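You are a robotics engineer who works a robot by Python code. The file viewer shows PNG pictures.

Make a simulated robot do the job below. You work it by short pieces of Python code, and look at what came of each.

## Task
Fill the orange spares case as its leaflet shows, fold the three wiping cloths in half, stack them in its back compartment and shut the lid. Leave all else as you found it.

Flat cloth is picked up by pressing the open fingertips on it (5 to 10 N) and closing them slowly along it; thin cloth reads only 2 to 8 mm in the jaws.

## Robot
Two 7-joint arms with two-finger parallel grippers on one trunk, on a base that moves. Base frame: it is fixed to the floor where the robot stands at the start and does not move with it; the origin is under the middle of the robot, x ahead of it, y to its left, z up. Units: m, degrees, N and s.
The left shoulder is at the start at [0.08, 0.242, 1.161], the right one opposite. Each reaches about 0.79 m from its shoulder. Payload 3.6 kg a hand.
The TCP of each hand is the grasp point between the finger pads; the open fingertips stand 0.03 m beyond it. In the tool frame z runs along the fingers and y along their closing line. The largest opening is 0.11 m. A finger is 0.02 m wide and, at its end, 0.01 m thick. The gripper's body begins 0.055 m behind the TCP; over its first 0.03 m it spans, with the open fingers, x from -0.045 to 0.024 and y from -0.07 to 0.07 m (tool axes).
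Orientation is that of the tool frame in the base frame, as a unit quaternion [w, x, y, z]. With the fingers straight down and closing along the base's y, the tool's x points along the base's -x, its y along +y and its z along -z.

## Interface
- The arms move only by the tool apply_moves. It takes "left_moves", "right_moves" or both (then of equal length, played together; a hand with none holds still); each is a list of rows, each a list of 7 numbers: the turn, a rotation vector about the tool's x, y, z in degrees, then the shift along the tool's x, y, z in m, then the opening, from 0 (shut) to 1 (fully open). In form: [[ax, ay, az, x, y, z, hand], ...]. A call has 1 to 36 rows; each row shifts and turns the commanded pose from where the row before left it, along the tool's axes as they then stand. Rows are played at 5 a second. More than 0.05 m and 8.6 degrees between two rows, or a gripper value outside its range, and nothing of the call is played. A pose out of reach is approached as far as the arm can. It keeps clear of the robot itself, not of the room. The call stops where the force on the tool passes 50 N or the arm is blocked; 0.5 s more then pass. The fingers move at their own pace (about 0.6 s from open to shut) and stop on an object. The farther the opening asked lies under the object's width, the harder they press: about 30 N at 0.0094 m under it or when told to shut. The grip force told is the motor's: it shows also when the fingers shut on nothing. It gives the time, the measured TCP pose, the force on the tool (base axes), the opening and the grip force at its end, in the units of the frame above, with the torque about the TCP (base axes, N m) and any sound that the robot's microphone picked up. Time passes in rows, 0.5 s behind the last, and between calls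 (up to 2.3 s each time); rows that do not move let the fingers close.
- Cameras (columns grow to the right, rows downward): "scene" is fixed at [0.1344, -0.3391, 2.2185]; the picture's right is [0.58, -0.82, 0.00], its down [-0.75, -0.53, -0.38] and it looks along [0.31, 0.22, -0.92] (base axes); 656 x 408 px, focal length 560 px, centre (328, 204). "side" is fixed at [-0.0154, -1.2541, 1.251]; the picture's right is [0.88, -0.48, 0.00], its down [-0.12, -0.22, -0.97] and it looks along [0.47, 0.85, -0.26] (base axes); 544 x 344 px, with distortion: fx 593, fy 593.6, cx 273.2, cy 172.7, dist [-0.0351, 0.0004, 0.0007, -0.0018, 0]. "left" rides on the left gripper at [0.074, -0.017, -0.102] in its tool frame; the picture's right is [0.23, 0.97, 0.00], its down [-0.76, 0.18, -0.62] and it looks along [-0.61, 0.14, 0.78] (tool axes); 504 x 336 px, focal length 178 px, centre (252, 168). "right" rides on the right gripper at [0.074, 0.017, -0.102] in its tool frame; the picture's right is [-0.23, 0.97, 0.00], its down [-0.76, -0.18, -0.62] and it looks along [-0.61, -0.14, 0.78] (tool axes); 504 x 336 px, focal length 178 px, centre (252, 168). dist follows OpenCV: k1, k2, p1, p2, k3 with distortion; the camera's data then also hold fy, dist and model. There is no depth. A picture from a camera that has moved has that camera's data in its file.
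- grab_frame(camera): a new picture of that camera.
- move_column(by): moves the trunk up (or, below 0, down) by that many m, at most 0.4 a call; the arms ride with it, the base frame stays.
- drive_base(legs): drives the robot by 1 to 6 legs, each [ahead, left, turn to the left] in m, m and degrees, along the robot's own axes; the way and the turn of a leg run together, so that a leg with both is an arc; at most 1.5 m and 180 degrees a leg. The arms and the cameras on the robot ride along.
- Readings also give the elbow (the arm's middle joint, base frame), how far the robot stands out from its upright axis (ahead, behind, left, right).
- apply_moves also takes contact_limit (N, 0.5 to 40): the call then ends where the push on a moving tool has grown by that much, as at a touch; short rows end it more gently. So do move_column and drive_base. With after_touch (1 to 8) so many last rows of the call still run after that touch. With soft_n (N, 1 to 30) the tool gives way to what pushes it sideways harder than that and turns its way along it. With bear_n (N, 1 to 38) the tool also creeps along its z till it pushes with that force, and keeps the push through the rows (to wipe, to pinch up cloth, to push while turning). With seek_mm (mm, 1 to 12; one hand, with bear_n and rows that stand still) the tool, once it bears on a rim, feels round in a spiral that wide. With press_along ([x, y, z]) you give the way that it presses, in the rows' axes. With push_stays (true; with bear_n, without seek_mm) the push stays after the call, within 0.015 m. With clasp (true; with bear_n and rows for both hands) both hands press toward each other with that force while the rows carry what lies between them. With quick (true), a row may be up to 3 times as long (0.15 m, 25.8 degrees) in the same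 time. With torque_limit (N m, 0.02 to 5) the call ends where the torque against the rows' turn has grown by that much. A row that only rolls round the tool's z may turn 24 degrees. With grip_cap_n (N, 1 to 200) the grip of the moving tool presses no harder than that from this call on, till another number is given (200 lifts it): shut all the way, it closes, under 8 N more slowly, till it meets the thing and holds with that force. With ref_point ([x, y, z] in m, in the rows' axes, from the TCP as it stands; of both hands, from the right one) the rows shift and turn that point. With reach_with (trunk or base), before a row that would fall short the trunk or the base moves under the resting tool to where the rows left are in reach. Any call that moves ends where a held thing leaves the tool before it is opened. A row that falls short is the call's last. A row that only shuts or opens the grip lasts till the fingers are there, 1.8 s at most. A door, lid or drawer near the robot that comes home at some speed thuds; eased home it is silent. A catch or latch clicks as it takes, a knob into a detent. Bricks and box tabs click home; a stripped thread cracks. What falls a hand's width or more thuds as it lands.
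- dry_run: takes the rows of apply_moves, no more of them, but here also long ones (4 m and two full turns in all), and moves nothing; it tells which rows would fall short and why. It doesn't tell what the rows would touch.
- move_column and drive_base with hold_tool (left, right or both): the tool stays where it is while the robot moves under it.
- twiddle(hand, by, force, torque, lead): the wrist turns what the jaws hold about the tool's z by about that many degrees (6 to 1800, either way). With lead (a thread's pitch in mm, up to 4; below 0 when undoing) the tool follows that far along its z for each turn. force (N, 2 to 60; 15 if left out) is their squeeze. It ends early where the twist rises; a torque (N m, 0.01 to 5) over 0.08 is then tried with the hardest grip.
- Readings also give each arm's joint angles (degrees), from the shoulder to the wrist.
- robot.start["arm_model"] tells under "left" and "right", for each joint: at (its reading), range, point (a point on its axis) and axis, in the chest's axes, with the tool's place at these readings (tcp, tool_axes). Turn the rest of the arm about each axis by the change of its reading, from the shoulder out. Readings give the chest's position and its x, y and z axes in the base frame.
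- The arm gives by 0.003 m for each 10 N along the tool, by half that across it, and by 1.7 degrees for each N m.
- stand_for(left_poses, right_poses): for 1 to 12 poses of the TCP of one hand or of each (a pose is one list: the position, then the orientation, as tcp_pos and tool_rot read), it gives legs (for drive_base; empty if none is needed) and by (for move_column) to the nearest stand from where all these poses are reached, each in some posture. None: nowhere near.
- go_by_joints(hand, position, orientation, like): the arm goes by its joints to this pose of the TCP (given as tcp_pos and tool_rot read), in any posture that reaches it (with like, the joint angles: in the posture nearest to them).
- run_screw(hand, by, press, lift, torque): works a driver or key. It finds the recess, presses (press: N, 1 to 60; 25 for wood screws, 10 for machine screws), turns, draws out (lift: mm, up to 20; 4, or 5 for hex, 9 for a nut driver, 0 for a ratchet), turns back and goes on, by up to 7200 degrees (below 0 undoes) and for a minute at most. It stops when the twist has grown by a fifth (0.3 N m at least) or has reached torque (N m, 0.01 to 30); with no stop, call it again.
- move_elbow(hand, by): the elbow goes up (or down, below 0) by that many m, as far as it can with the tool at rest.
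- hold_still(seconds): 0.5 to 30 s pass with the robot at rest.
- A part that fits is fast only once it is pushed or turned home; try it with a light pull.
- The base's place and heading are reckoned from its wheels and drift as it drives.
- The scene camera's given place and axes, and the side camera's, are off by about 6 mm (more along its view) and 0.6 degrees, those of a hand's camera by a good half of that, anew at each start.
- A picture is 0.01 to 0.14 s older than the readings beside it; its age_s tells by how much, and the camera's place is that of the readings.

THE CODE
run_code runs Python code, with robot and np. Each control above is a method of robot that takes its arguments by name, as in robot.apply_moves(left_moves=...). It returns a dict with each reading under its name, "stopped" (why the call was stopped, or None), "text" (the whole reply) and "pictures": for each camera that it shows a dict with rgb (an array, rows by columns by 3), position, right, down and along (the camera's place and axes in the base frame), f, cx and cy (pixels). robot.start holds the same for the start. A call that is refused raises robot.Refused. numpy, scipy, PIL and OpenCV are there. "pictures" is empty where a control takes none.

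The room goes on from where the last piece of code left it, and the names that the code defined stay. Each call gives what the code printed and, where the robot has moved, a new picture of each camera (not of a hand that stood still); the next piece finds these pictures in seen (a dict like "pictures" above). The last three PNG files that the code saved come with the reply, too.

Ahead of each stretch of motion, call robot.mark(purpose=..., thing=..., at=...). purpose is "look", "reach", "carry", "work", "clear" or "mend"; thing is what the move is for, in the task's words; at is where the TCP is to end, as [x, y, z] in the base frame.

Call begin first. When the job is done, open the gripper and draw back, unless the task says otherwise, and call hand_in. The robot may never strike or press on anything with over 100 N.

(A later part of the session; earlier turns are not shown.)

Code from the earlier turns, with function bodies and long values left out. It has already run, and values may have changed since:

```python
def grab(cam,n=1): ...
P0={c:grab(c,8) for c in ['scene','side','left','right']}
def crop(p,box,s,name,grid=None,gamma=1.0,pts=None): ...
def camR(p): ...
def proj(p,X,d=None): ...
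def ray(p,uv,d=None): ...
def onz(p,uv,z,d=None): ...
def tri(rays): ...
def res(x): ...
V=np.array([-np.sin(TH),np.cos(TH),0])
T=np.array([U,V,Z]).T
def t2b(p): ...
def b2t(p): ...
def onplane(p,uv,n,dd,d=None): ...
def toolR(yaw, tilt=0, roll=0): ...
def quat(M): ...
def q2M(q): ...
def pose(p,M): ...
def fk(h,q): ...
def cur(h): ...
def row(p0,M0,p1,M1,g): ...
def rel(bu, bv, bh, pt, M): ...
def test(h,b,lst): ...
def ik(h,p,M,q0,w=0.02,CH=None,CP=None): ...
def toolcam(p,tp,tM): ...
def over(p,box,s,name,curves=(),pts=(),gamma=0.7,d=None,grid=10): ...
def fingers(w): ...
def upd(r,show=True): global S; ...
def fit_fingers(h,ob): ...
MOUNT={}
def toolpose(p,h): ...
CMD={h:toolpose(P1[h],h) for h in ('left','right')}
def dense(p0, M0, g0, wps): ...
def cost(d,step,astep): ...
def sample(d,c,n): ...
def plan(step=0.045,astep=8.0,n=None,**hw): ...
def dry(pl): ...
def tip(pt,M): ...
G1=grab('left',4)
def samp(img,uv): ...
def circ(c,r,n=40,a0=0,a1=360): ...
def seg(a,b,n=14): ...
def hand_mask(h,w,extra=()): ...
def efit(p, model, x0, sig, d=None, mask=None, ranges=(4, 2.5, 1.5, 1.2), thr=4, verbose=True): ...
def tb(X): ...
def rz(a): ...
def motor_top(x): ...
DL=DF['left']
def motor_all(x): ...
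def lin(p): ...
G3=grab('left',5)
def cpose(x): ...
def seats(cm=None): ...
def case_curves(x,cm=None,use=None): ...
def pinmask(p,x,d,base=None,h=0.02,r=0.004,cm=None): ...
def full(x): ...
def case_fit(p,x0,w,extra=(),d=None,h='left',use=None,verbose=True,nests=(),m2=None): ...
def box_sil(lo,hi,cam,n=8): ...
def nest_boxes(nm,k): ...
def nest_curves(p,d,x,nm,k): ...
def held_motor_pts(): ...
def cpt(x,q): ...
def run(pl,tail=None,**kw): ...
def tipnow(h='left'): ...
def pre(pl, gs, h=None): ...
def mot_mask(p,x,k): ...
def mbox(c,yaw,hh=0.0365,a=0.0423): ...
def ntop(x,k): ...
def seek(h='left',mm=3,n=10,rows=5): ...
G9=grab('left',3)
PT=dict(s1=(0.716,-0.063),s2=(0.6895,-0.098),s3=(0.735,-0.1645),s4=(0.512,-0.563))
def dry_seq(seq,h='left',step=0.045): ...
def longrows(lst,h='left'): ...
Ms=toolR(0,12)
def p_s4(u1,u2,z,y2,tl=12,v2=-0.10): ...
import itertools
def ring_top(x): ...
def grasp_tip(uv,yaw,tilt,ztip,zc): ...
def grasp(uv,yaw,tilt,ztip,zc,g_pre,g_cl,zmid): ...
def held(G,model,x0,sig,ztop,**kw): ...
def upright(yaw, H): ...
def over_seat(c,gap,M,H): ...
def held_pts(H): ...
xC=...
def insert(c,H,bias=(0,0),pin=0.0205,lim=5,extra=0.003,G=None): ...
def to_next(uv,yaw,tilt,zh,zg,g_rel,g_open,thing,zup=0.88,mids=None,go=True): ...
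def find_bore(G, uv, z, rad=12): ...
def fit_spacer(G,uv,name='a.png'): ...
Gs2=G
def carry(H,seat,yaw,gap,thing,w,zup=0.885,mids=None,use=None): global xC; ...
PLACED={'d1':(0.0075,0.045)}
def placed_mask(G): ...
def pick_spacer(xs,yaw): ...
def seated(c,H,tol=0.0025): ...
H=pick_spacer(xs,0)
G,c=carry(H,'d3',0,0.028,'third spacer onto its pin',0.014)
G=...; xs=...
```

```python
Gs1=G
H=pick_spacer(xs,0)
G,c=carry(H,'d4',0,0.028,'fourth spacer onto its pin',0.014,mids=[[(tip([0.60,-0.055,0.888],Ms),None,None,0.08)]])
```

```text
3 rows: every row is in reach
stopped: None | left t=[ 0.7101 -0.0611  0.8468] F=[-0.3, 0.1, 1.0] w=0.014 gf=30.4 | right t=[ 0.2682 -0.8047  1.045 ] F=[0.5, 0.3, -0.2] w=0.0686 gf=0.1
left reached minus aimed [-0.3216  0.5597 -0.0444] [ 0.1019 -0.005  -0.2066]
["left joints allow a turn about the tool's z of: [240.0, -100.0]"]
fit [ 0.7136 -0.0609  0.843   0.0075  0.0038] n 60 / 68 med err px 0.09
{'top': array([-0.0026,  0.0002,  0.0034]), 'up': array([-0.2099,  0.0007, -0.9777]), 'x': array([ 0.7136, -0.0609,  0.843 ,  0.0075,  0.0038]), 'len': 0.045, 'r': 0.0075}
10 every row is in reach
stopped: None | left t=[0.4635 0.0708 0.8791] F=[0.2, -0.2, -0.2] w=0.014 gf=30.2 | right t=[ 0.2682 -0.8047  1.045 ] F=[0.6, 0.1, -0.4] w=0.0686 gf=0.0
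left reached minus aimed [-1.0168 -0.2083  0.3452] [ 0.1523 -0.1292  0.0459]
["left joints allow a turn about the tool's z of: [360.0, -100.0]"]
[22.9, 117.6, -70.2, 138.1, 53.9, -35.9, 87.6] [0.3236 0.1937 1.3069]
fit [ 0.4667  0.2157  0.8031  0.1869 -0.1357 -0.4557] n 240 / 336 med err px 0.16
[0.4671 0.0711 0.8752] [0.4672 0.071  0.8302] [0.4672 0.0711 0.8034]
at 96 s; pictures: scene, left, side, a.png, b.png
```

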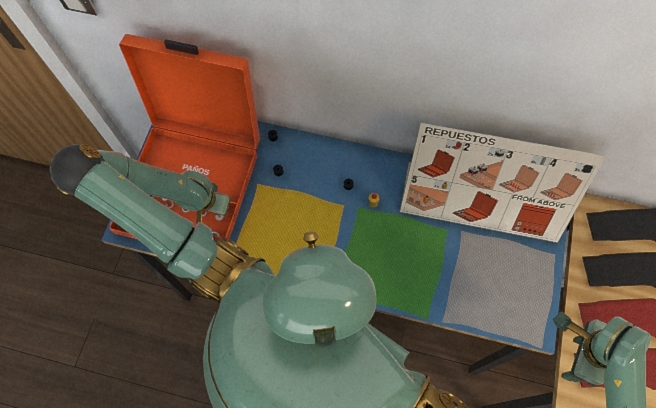

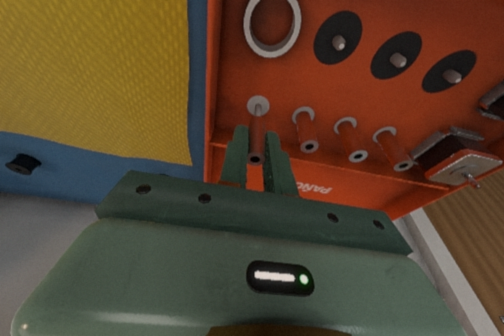

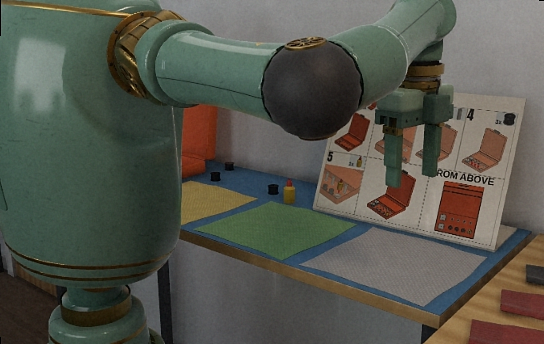

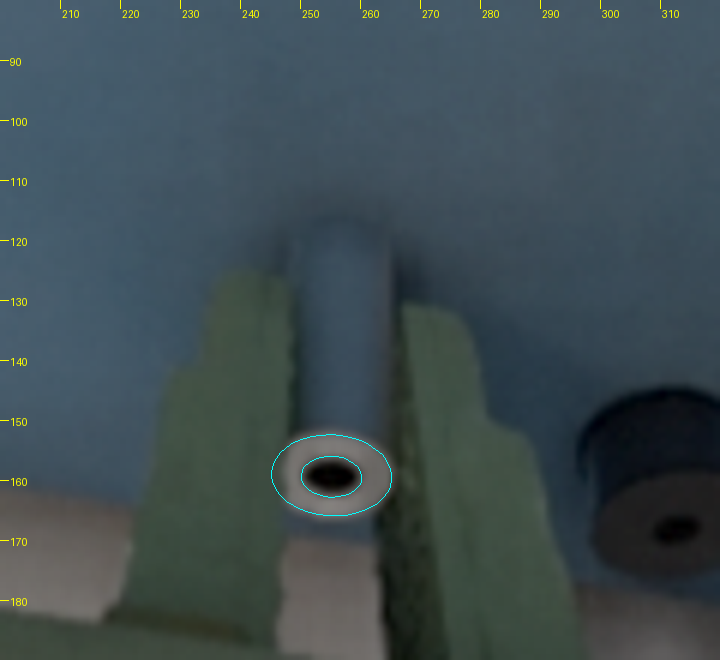

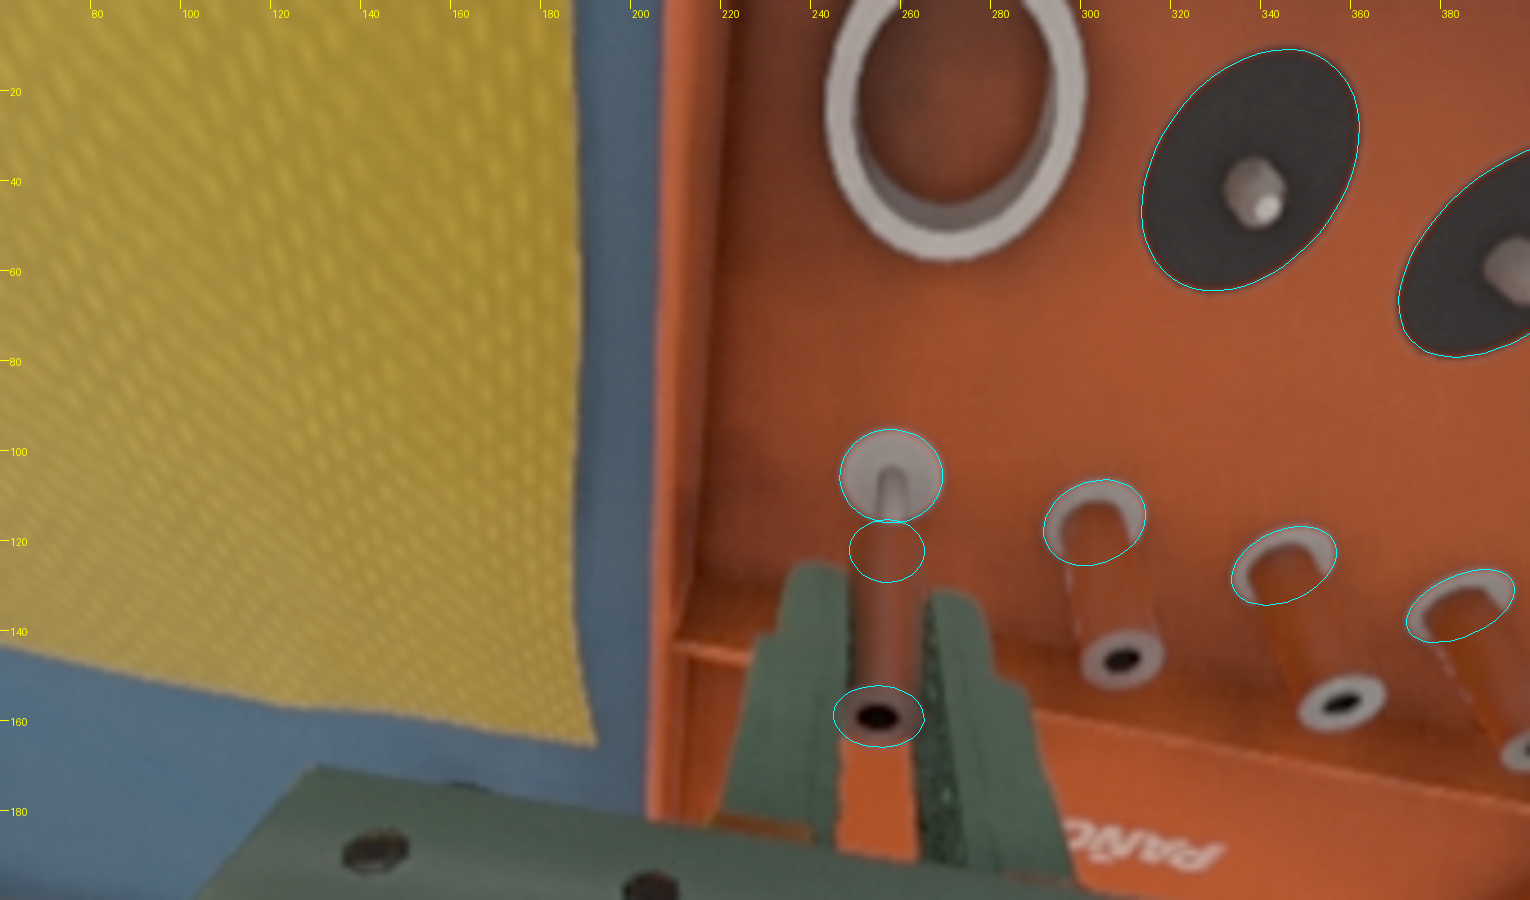

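```python
Gd4=G; xd4=xC.copy()
G=insert(c,H,bias=(-0.0004,0.0))
print(seated(c,H)); PLACED['d4']=(0.0075,0.045)
def pulley(x):
    u,v,z,ro,ri,hh=x
    return [(tb(circ([u,v,z],ro,48)),-1),(tb(circ([u,v,z],ri,20)),-1)]
for nm,GG,uv in [('pA',Gs1,(307.2,142.7)),('pA',Gs2,(326,162.4)),('pB',Gs2,(339.5,69.5)),('pB',G1,(370.3,116.7)),('pC',G1,(176.4,126.7))]:
    p0=b2t(onz(GG,uv,0.819,DL)); print(nm,p0)
    efit(lin(GG),pulley,list(p0)+[.013,.0035,.021],[.003,.003,1e-6,.002,.001,1e-6],DL,ranges=(2.5,1.5,1.2),thr=1)
crop(Gs1,(280,0,504,260),5,'b.png',grid=10,gamma=0.6)
crop(grab('side',3),(100,60,330,240),5,'c.png',grid=10,gamma=0.7)
```

```text
stopped: stopped in row 9 (left hand): the force on the tool changed by as much as was asked; the commanded pose now lies on the row's line, as far along as the tool got | left t=[0.464  0.0707 0.8519] F=[-0.9, -0.1, 1.7] w=0.014 gf=30.3 | right t=[ 0.2681 -0.8048  1.0449] F=[0.4, 0.1, 0.0] w=0.0686 gf=0.1
["left joints allow a turn about the tool's z of: [360.0, -90.0]", "stopped in row 9 (left hand): the force on the tool changed by as much as was asked; the commanded pose now lies on the row's line, as far along as the tool got"]
bottom minus seat (mm) [ 0.6744  0.0076 -0.2067] torque [0.087  0.0305 0.02  ]
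True
pA [0.7371 0.0013 0.819 ]
fit [0.737  0.0013 0.819  0.014  0.004  0.021 ] n 38 / 68 med err px 0.14
pA [0.7367 0.0008 0.819 ]
fit [0.7368 0.0011 0.819  0.014  0.0041 0.021 ] n 52 / 68 med err px 0.13
pB [ 0.6358 -0.046   0.819 ]
fit [ 0.6355 -0.0458  0.819   0.0139  0.0039  0.021 ] n 57 / 68 med err px 0.12
pB [ 0.6352 -0.0494  0.819 ]
fit [ 0.6347 -0.0498  0.819   0.014   0.0043  0.021 ] n 41 / 68 med err px 0.16
pC [ 0.6422 -0.2479  0.819 ]
fit [ 0.6423 -0.2477  0.819   0.014   0.004   0.021 ] n 55 / 68 med err px 0.13
at 99 s; pictures: scene, left, side, a.png, b.png, c.png
```

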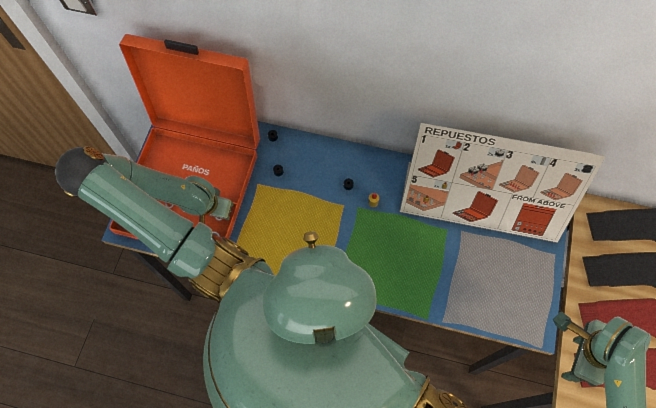

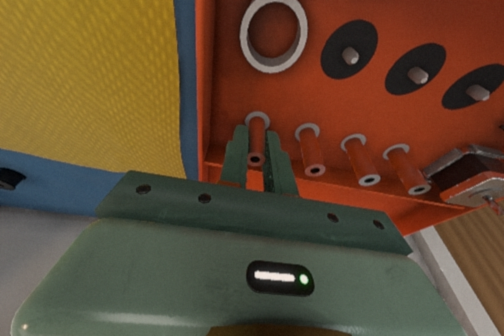

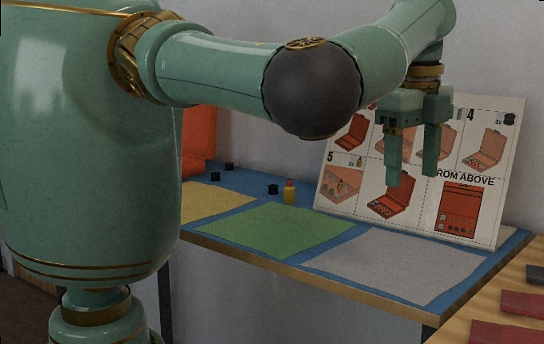

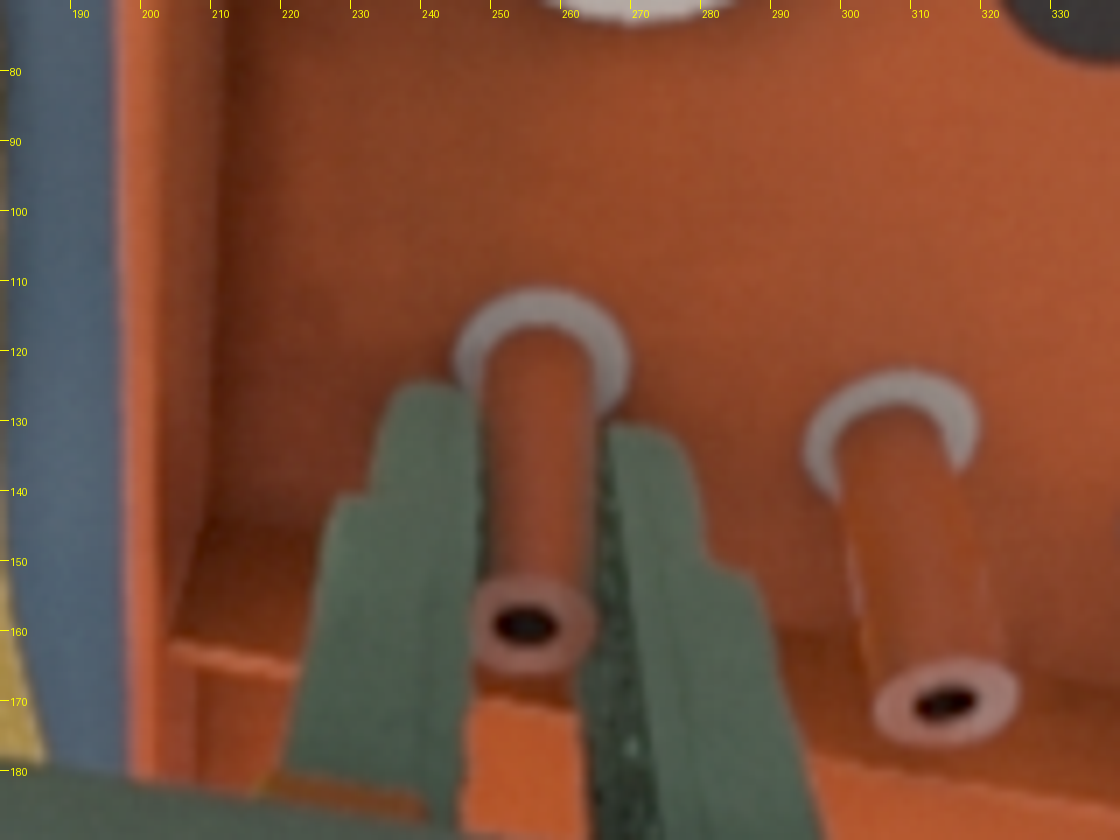

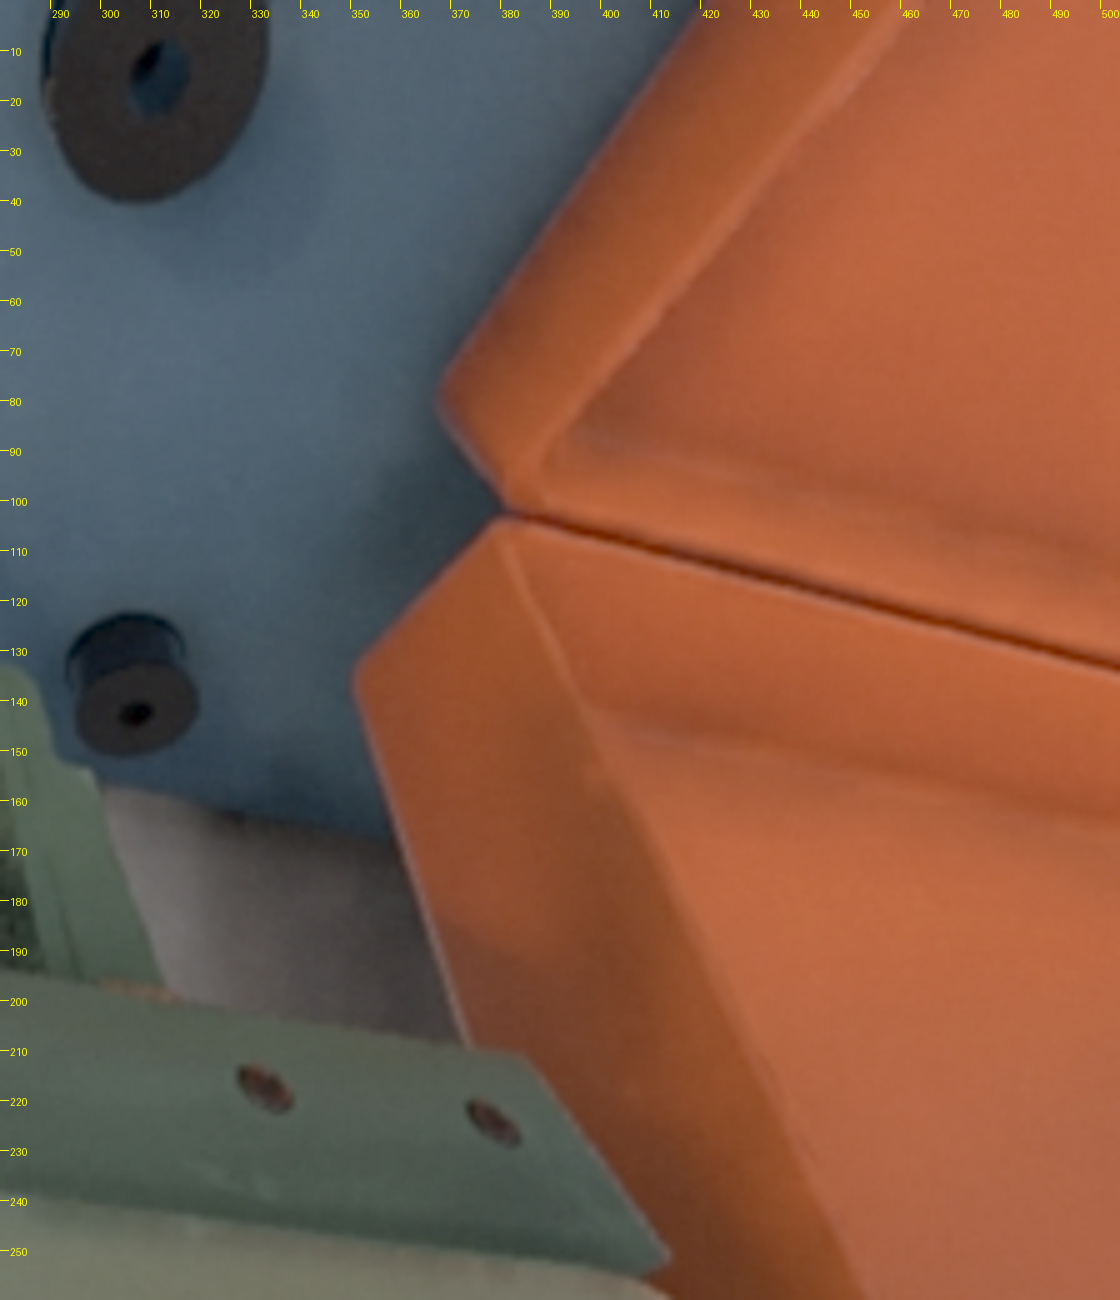

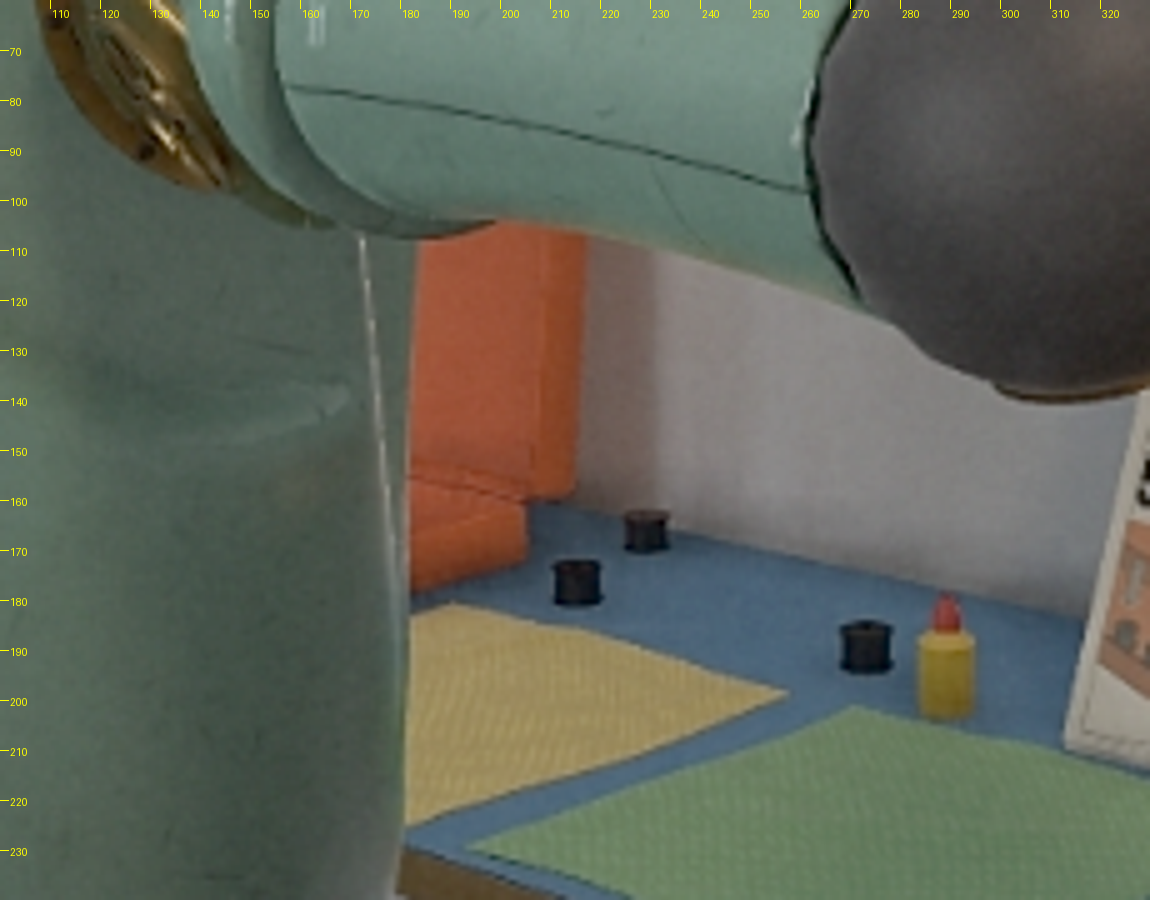

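```python
print('case corner floor',b2t(onz(Gs1,(367.5,80),0.799,DL)),'rim',b2t(onz(Gs1,(381,102.5),0.833,DL)),'lid outer',b2t(onz(Gs1,(350.7,135),0.830,DL)),'table back',b2t(onz(Gs1,(330,162),0.798,DL)))
for uv in [(350.7,135),(374,209),(380,106),(454,259)]: print(b2t(onplane(Gs1,uv,V,0.0265,DL)))
for uv in [(128,170.5),(384,211),(95,209),(413.5,251),(111,217),(405,255),(75,236),(425,265),(12,322),(467,336)]:
    print(uv,onplane(MOUNT['left'],uv,np.array([1.,0,0]),0.024,DL))
# wall from the skirting seen in hand pictures
print([b2t(onz(G3,uv,0,DL)) for uv in [(331,94),(500,124)]])
crop(P0['scene'],(0,0,200,260),5,'a.png',grid=20,gamma=0.7)
crop(G9,(280,60,504,260),5,'b.png',grid=20,gamma=0.7)
```

```text
case corner floor [0.6679 0.0302 0.799 ] rim [0.6708 0.0309 0.833 ] lid outer [0.7081 0.0311 0.83  ] table back [0.7781 0.0595 0.798 ]
[0.7044 0.0265 0.8359]
[0.7127 0.0265 0.908 ]
[0.6708 0.0265 0.8402]
[0.6841 0.0265 0.9468]
(128, 170.5) [ 0.024  -0.053  -0.0555]
(384, 211) [ 0.024   0.0509 -0.0547]
(95, 209) [ 0.024  -0.053  -0.0723]
(413.5, 251) [ 0.024   0.0514 -0.0723]
(111, 217) [ 0.024  -0.0478 -0.0741]
(405, 255) [ 0.024   0.0463 -0.0743]
(75, 236) [ 0.024  -0.0523 -0.0804]
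(425, 265) [ 0.024   0.0521 -0.077 ]
(12, 322) [ 0.024  -0.051  -0.0964]
(467, 336) [ 0.024   0.049  -0.0948]
[array([0.7674, 0.7625, 0.    ]), array([0.6911, 1.8398, 0.    ])]
at 99 s; pictures: a.png, b.png
```

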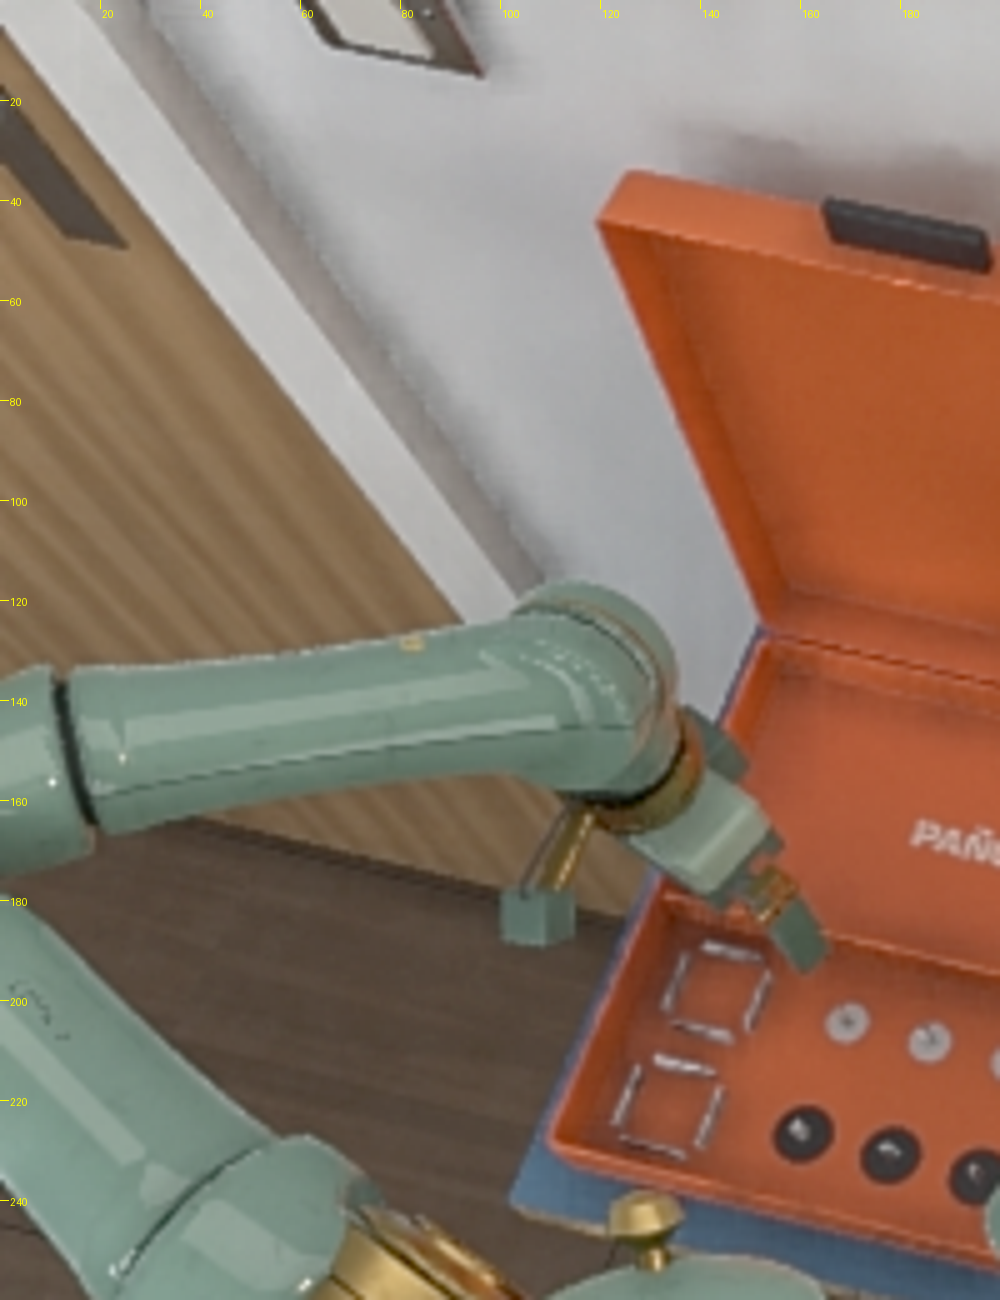

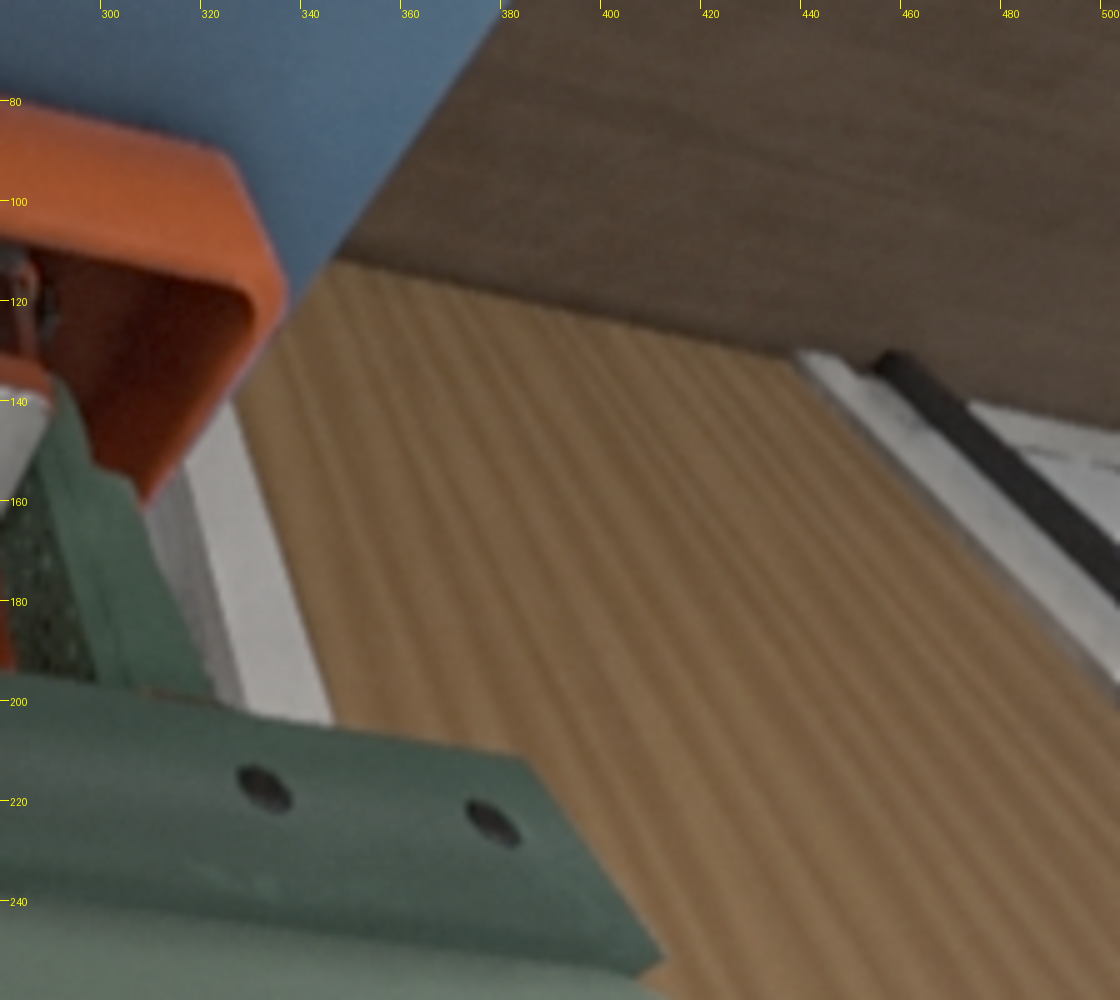

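```python
def hand_cloud(w):
    pts=[]
    def bx(x,y,z,n=6): pts.extend(itertools.product(np.linspace(*x,n),np.linspace(*y,n),np.linspace(*z,n)))
    bx((-.045,.024),(-.054,.054),(-.115,-.055),8)
    for sg in (-1,1):
        bx((-.01,.01),(sg*w/2,sg*(w/2+.01)),(0,.03),3); bx((-.011,.011),(sg*w/2,sg*(w/2+.017)),(-.055,.003),4)
    for z in np.linspace(-.24,-.115,6): pts.extend(circ([0,0,z],.05,16))
    bx((.06,.092),(-.034,0),(-.122,-.086),3)
    return np.array(pts)
def clear(p,M,w):
    X=(hand_cloud(w)@M.T+p)@T
    u0=0.670+0.12*(X[:,2]-0.833); du=np.maximum(np.maximum(u0-X[:,0],X[:,0]-(u0+0.04)),0); dv=np.maximum(0.027-X[:,1],0); dz=np.maximum(np.maximum(0.828-X[:,2],X[:,2]-1.155),0)
    return np.sqrt(du**2+dv**2+dz**2).min(),0.79-X[:,0].max(),X[:,2].min()-0.798
for tl in (20,25,30,35,40):
    out=[]
    for yw in (40,50,60,70,80,90):
        M=toolR(yw,tl); g=grasp_tip((0.737,0.001),yw,tl,0.80+0.01*np.sin(np.radians(tl)),0.812)
        cs=np.array([clear(tip(g+[0,0,dz],M),M,0.04) for dz in (0,.02,.04)]).min(0); out.append('%d: %.0f/%.0f'%(yw,cs[0]*1000,cs[1]*1000))
    print(tl,out)
PT.update(pB=(0.6355,-0.0458),pC=(0.6423,-0.2467),pA=(0.737,0.001))
def fit_pulley(G,uv,name='a.png'):
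    p0=[uv[0],uv[1],0.819]
    x=efit(lin(G),lambda x:pulley(x)[:1],p0+[.014,.004,.021],[.004,.004,1e-6,1e-6,1e-6,1e-6],DL,ranges=(5,3,2),thr=1)
    x=efit(lin(G),pulley,x,[.003,.003,1e-6,.001,.001,1e-6],DL,ranges=(2.5,1.5,1.2),thr=1)
    over(G,(190,60,340,180),7,name,[c for c,_ in pulley(x)]+[tb(circ([x[0],x[1],0.798],x[3]))],d=DL,gamma=0.5); return x
print(clear(tip([.6355,-.0465,.80],toolR(0,0)),toolR(0,0),.045))
G=to_next(PT['pB'],0,0,0.836,0.8005,0.24,0.42,'first pulley',zup=0.872,mids=[[]])
if G: xs=fit_pulley(G,PT['pB'])
```

```text
20 ['40: 0/5', '50: 0/1', '60: 0/-3', '70: 0/-4', '80: 1/-4', '90: 10/-2']
25 ['40: 0/11', '50: 0/6', '60: 0/1', '70: 0/-1', '80: 8/-2', '90: 13/-2']
30 ['40: 0/17', '50: 0/11', '60: 0/5', '70: 4/1', '80: 8/-1', '90: 13/-2']
35 ['40: 0/24', '50: 0/16', '60: 6/9', '70: 4/4', '80: 9/0', '90: 13/-2']
40 ['40: 0/24', '50: 4/21', '60: 5/13', '70: 5/7', '80: 9/2', '90: 14/-2']
(np.float64(0.019500000000000038), np.float64(0.10559261996330982), np.float64(0.0020000000000000018))
9 every row is in reach
stopped: None | left t=[ 0.6349 -0.0468  0.8664] F=[0.2, -0.4, -0.3] w=0.0452 gf=0.0 | right t=[ 0.2683 -0.805   1.0449] F=[0.5, 0.1, -0.2] w=0.0686 gf=0.1
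left reached minus aimed [-0.6379 -0.3121  0.4   ] [-0.2463  0.0702  0.1293]
["left joints allow a turn about the tool's z of: [270.0, -90.0]"]
[28.8, 61.1, -24.5, 102.9, 102.5, -116.3, 83.3] [0.4107 0.1363 1.0461]
fit [ 0.6346 -0.0452  0.819   0.014   0.004   0.021 ] n 40 / 48 med err px 0.13
fit [ 0.6347 -0.0452  0.819   0.0139  0.0039  0.021 ] n 53 / 68 med err px 0.09
at 102 s; pictures: scene, left, side, a.png
```

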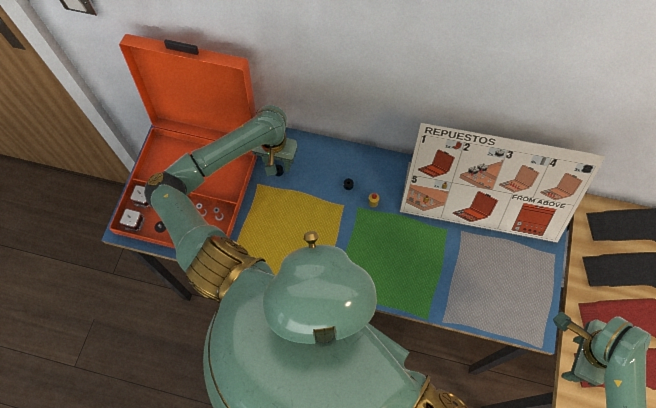

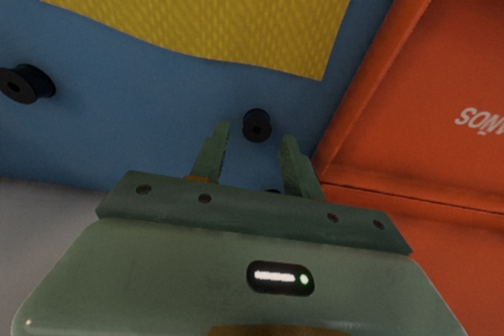

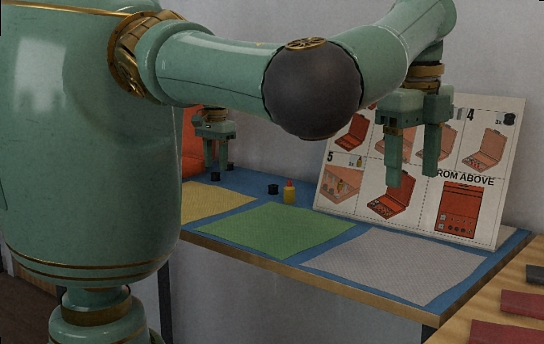

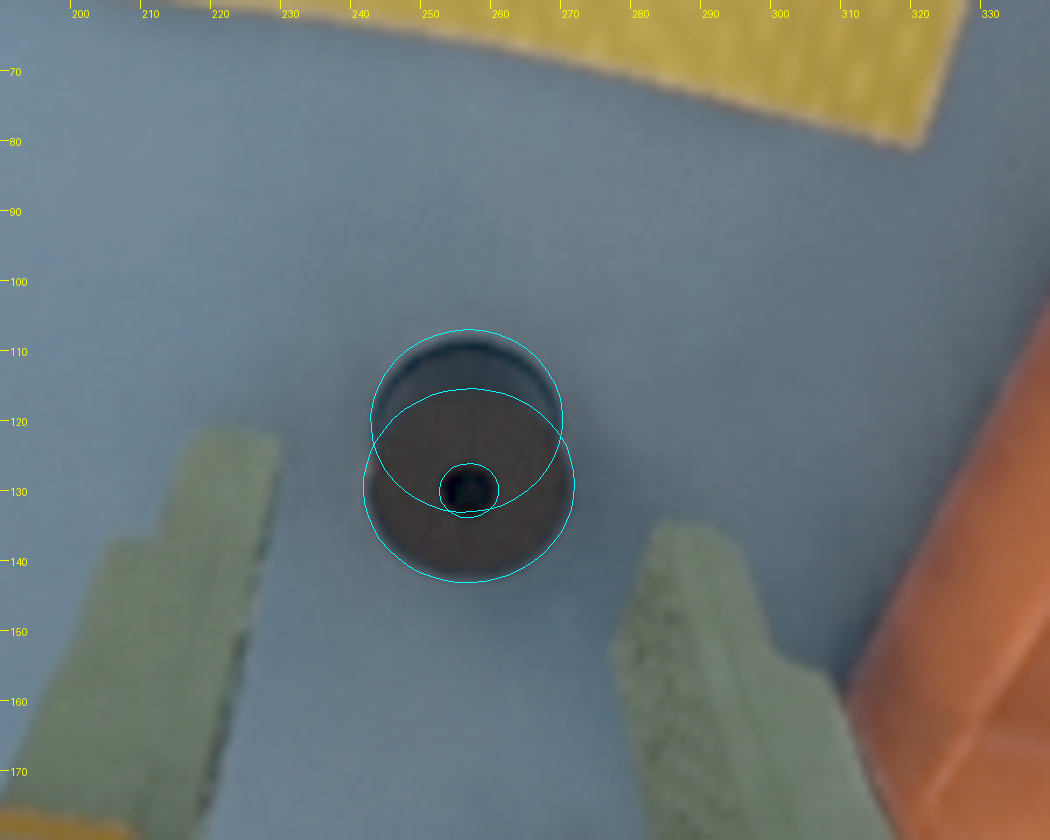

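```python
Gp=G
r=grasp((0.6352,-0.0452),0,0,0.8003,0.81,0.35,0.1,0.823)
G=grab('left',6); CMD['left']=toolpose(G,'left')
def pulley_held(x):
    u,v,z,ro,ri,hh=x; a=YAW[0]
    return [(tb(circ([u,v,z],ro,16,a-50,a+50)),-1),(tb(circ([u,v,z],ri,20)),-1)]
YAW=[0]
H=held(G,pulley_held,[0.6352,-0.0452,0,.014,.004,.02],[.003,.003,1e-6,.0003,.001,1e-6],0.818,ranges=(3,2,1.5,1.2),thr=1); H['len']=0.020; H['r']=0.014
print(H); x=H['x']
over(G,(205,90,315,180),10,'a.png',[k for k,_ in pulley(x)]+[tb(circ([x[0],x[1],0.798],x[3]))],d=DL,gamma=0.5)
```

```text
3 rows: every row is in reach
stopped: None | left t=[ 0.6355 -0.0465  0.8323] F=[-0.1, -0.6, 6.2] w=0.0263 gf=30.5 | right t=[ 0.2679 -0.8049  1.0448] F=[0.4, 0.2, -0.1] w=0.0686 gf=0.1
left reached minus aimed [ 0.3096 -0.6279  2.    ] [ 0.2889 -0.2956  0.2632]
["left joints allow a turn about the tool's z of: [250.0, -90.0]"]
fit [ 0.6351 -0.046   0.818   0.014   0.004   0.02  ] n 16 / 36 med err px 0.04
{'top': array([0.001 , 0.0002, 0.0133]), 'up': array([-0.0056,  0.0026, -1.    ]), 'x': array([ 0.6351, -0.046 ,  0.818 ,  0.014 ,  0.004 ,  0.02  ]), 'len': 0.02, 'r': 0.014}
at 103 s; pictures: scene, left, side, a.png
```

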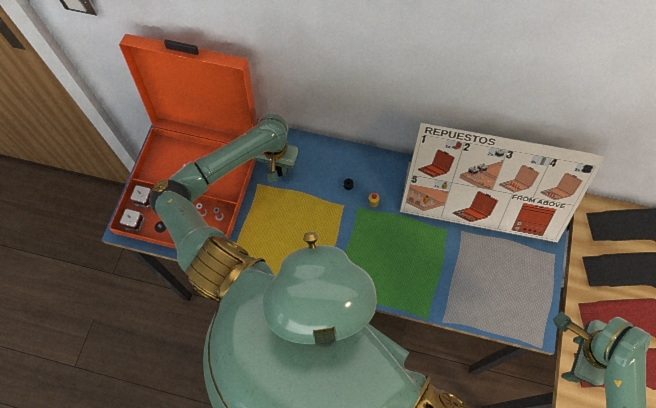

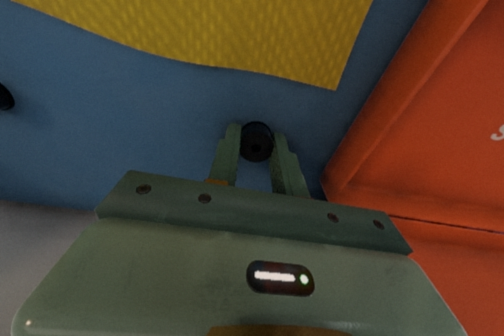

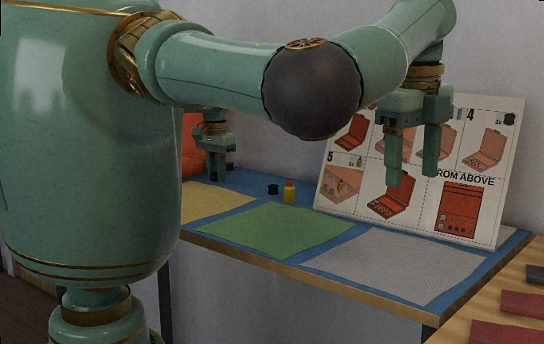

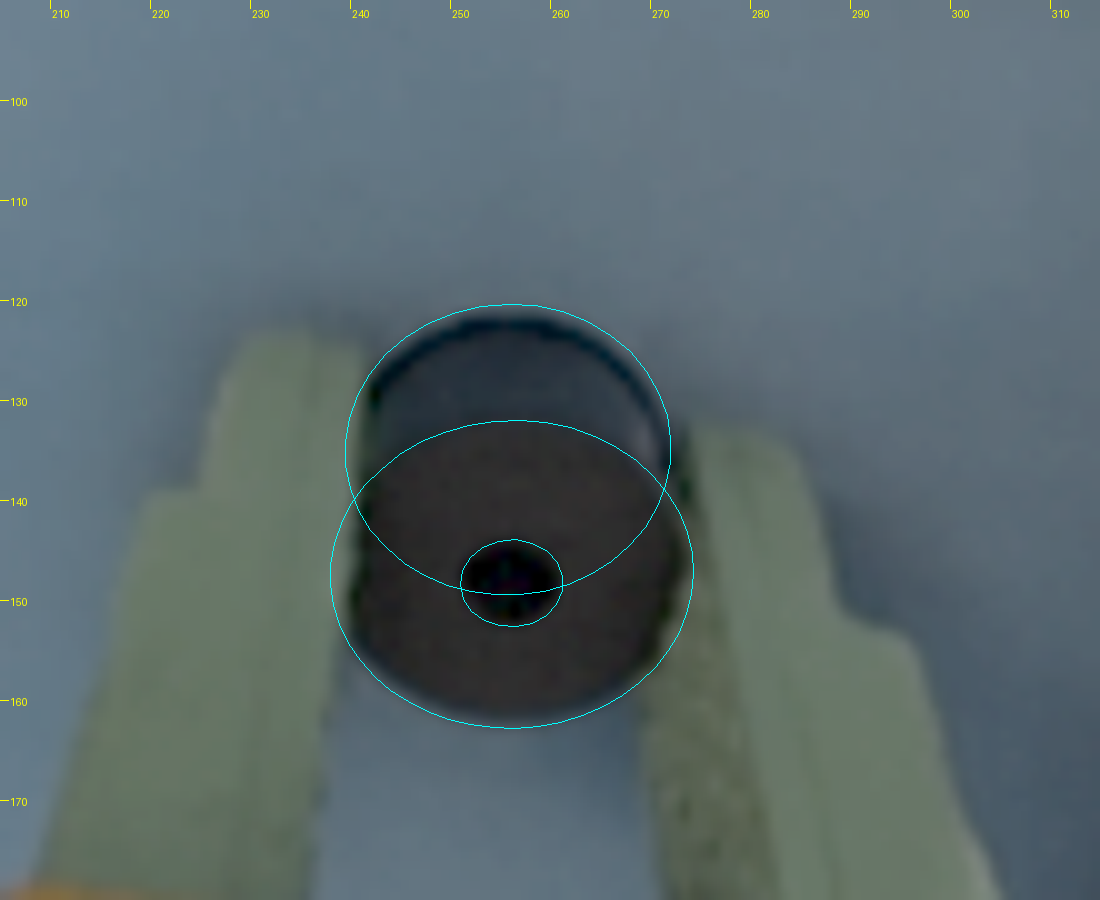

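```python
H['r']=0.0137
G,c=carry(H,'b3',0,0.020,'first pulley onto its pin',0.027,zup=0.875,mids=[[]])
if G:
    tp,tM=CMD['left']; top=b2t(tp+tM@H['top']); bot=b2t(tp+tM@(H['top']-H['up']*H['len']))
    over(G,(205,80,315,180),9,'a.png',[tb(circ(top,H['r'])),tb(circ(top,.004)),tb(circ(bot,H['r']))],d=DL,gamma=0.5)
```

```text
11 every row is in reach
stopped: None | left t=[0.4009 0.1163 0.8562] F=[0.1, -0.1, -0.1] w=0.0263 gf=30.1 | right t=[ 0.2681 -0.8048  1.0451] F=[0.4, 0.0, -0.1] w=0.0686 gf=0.0
left reached minus aimed [0.1667 1.5022 0.1846] [ 0.1036  0.1935 -0.2075]
["left joints allow a turn about the tool's z of: [360.0, -110.0]"]
[24.0, 119.1, -81.5, 133.2, 70.0, -30.5, 63.5] [0.3134 0.1955 1.3109]
fit [ 0.4664  0.2158  0.8024  0.1559 -0.0624 -0.4495] n 130 / 336 med err px 0.07
[0.4004 0.1168 0.8418] [0.4003 0.1168 0.8218] [0.3995 0.1152 0.802 ]
at 106 s; pictures: scene, left, side, b.png, a.png
```

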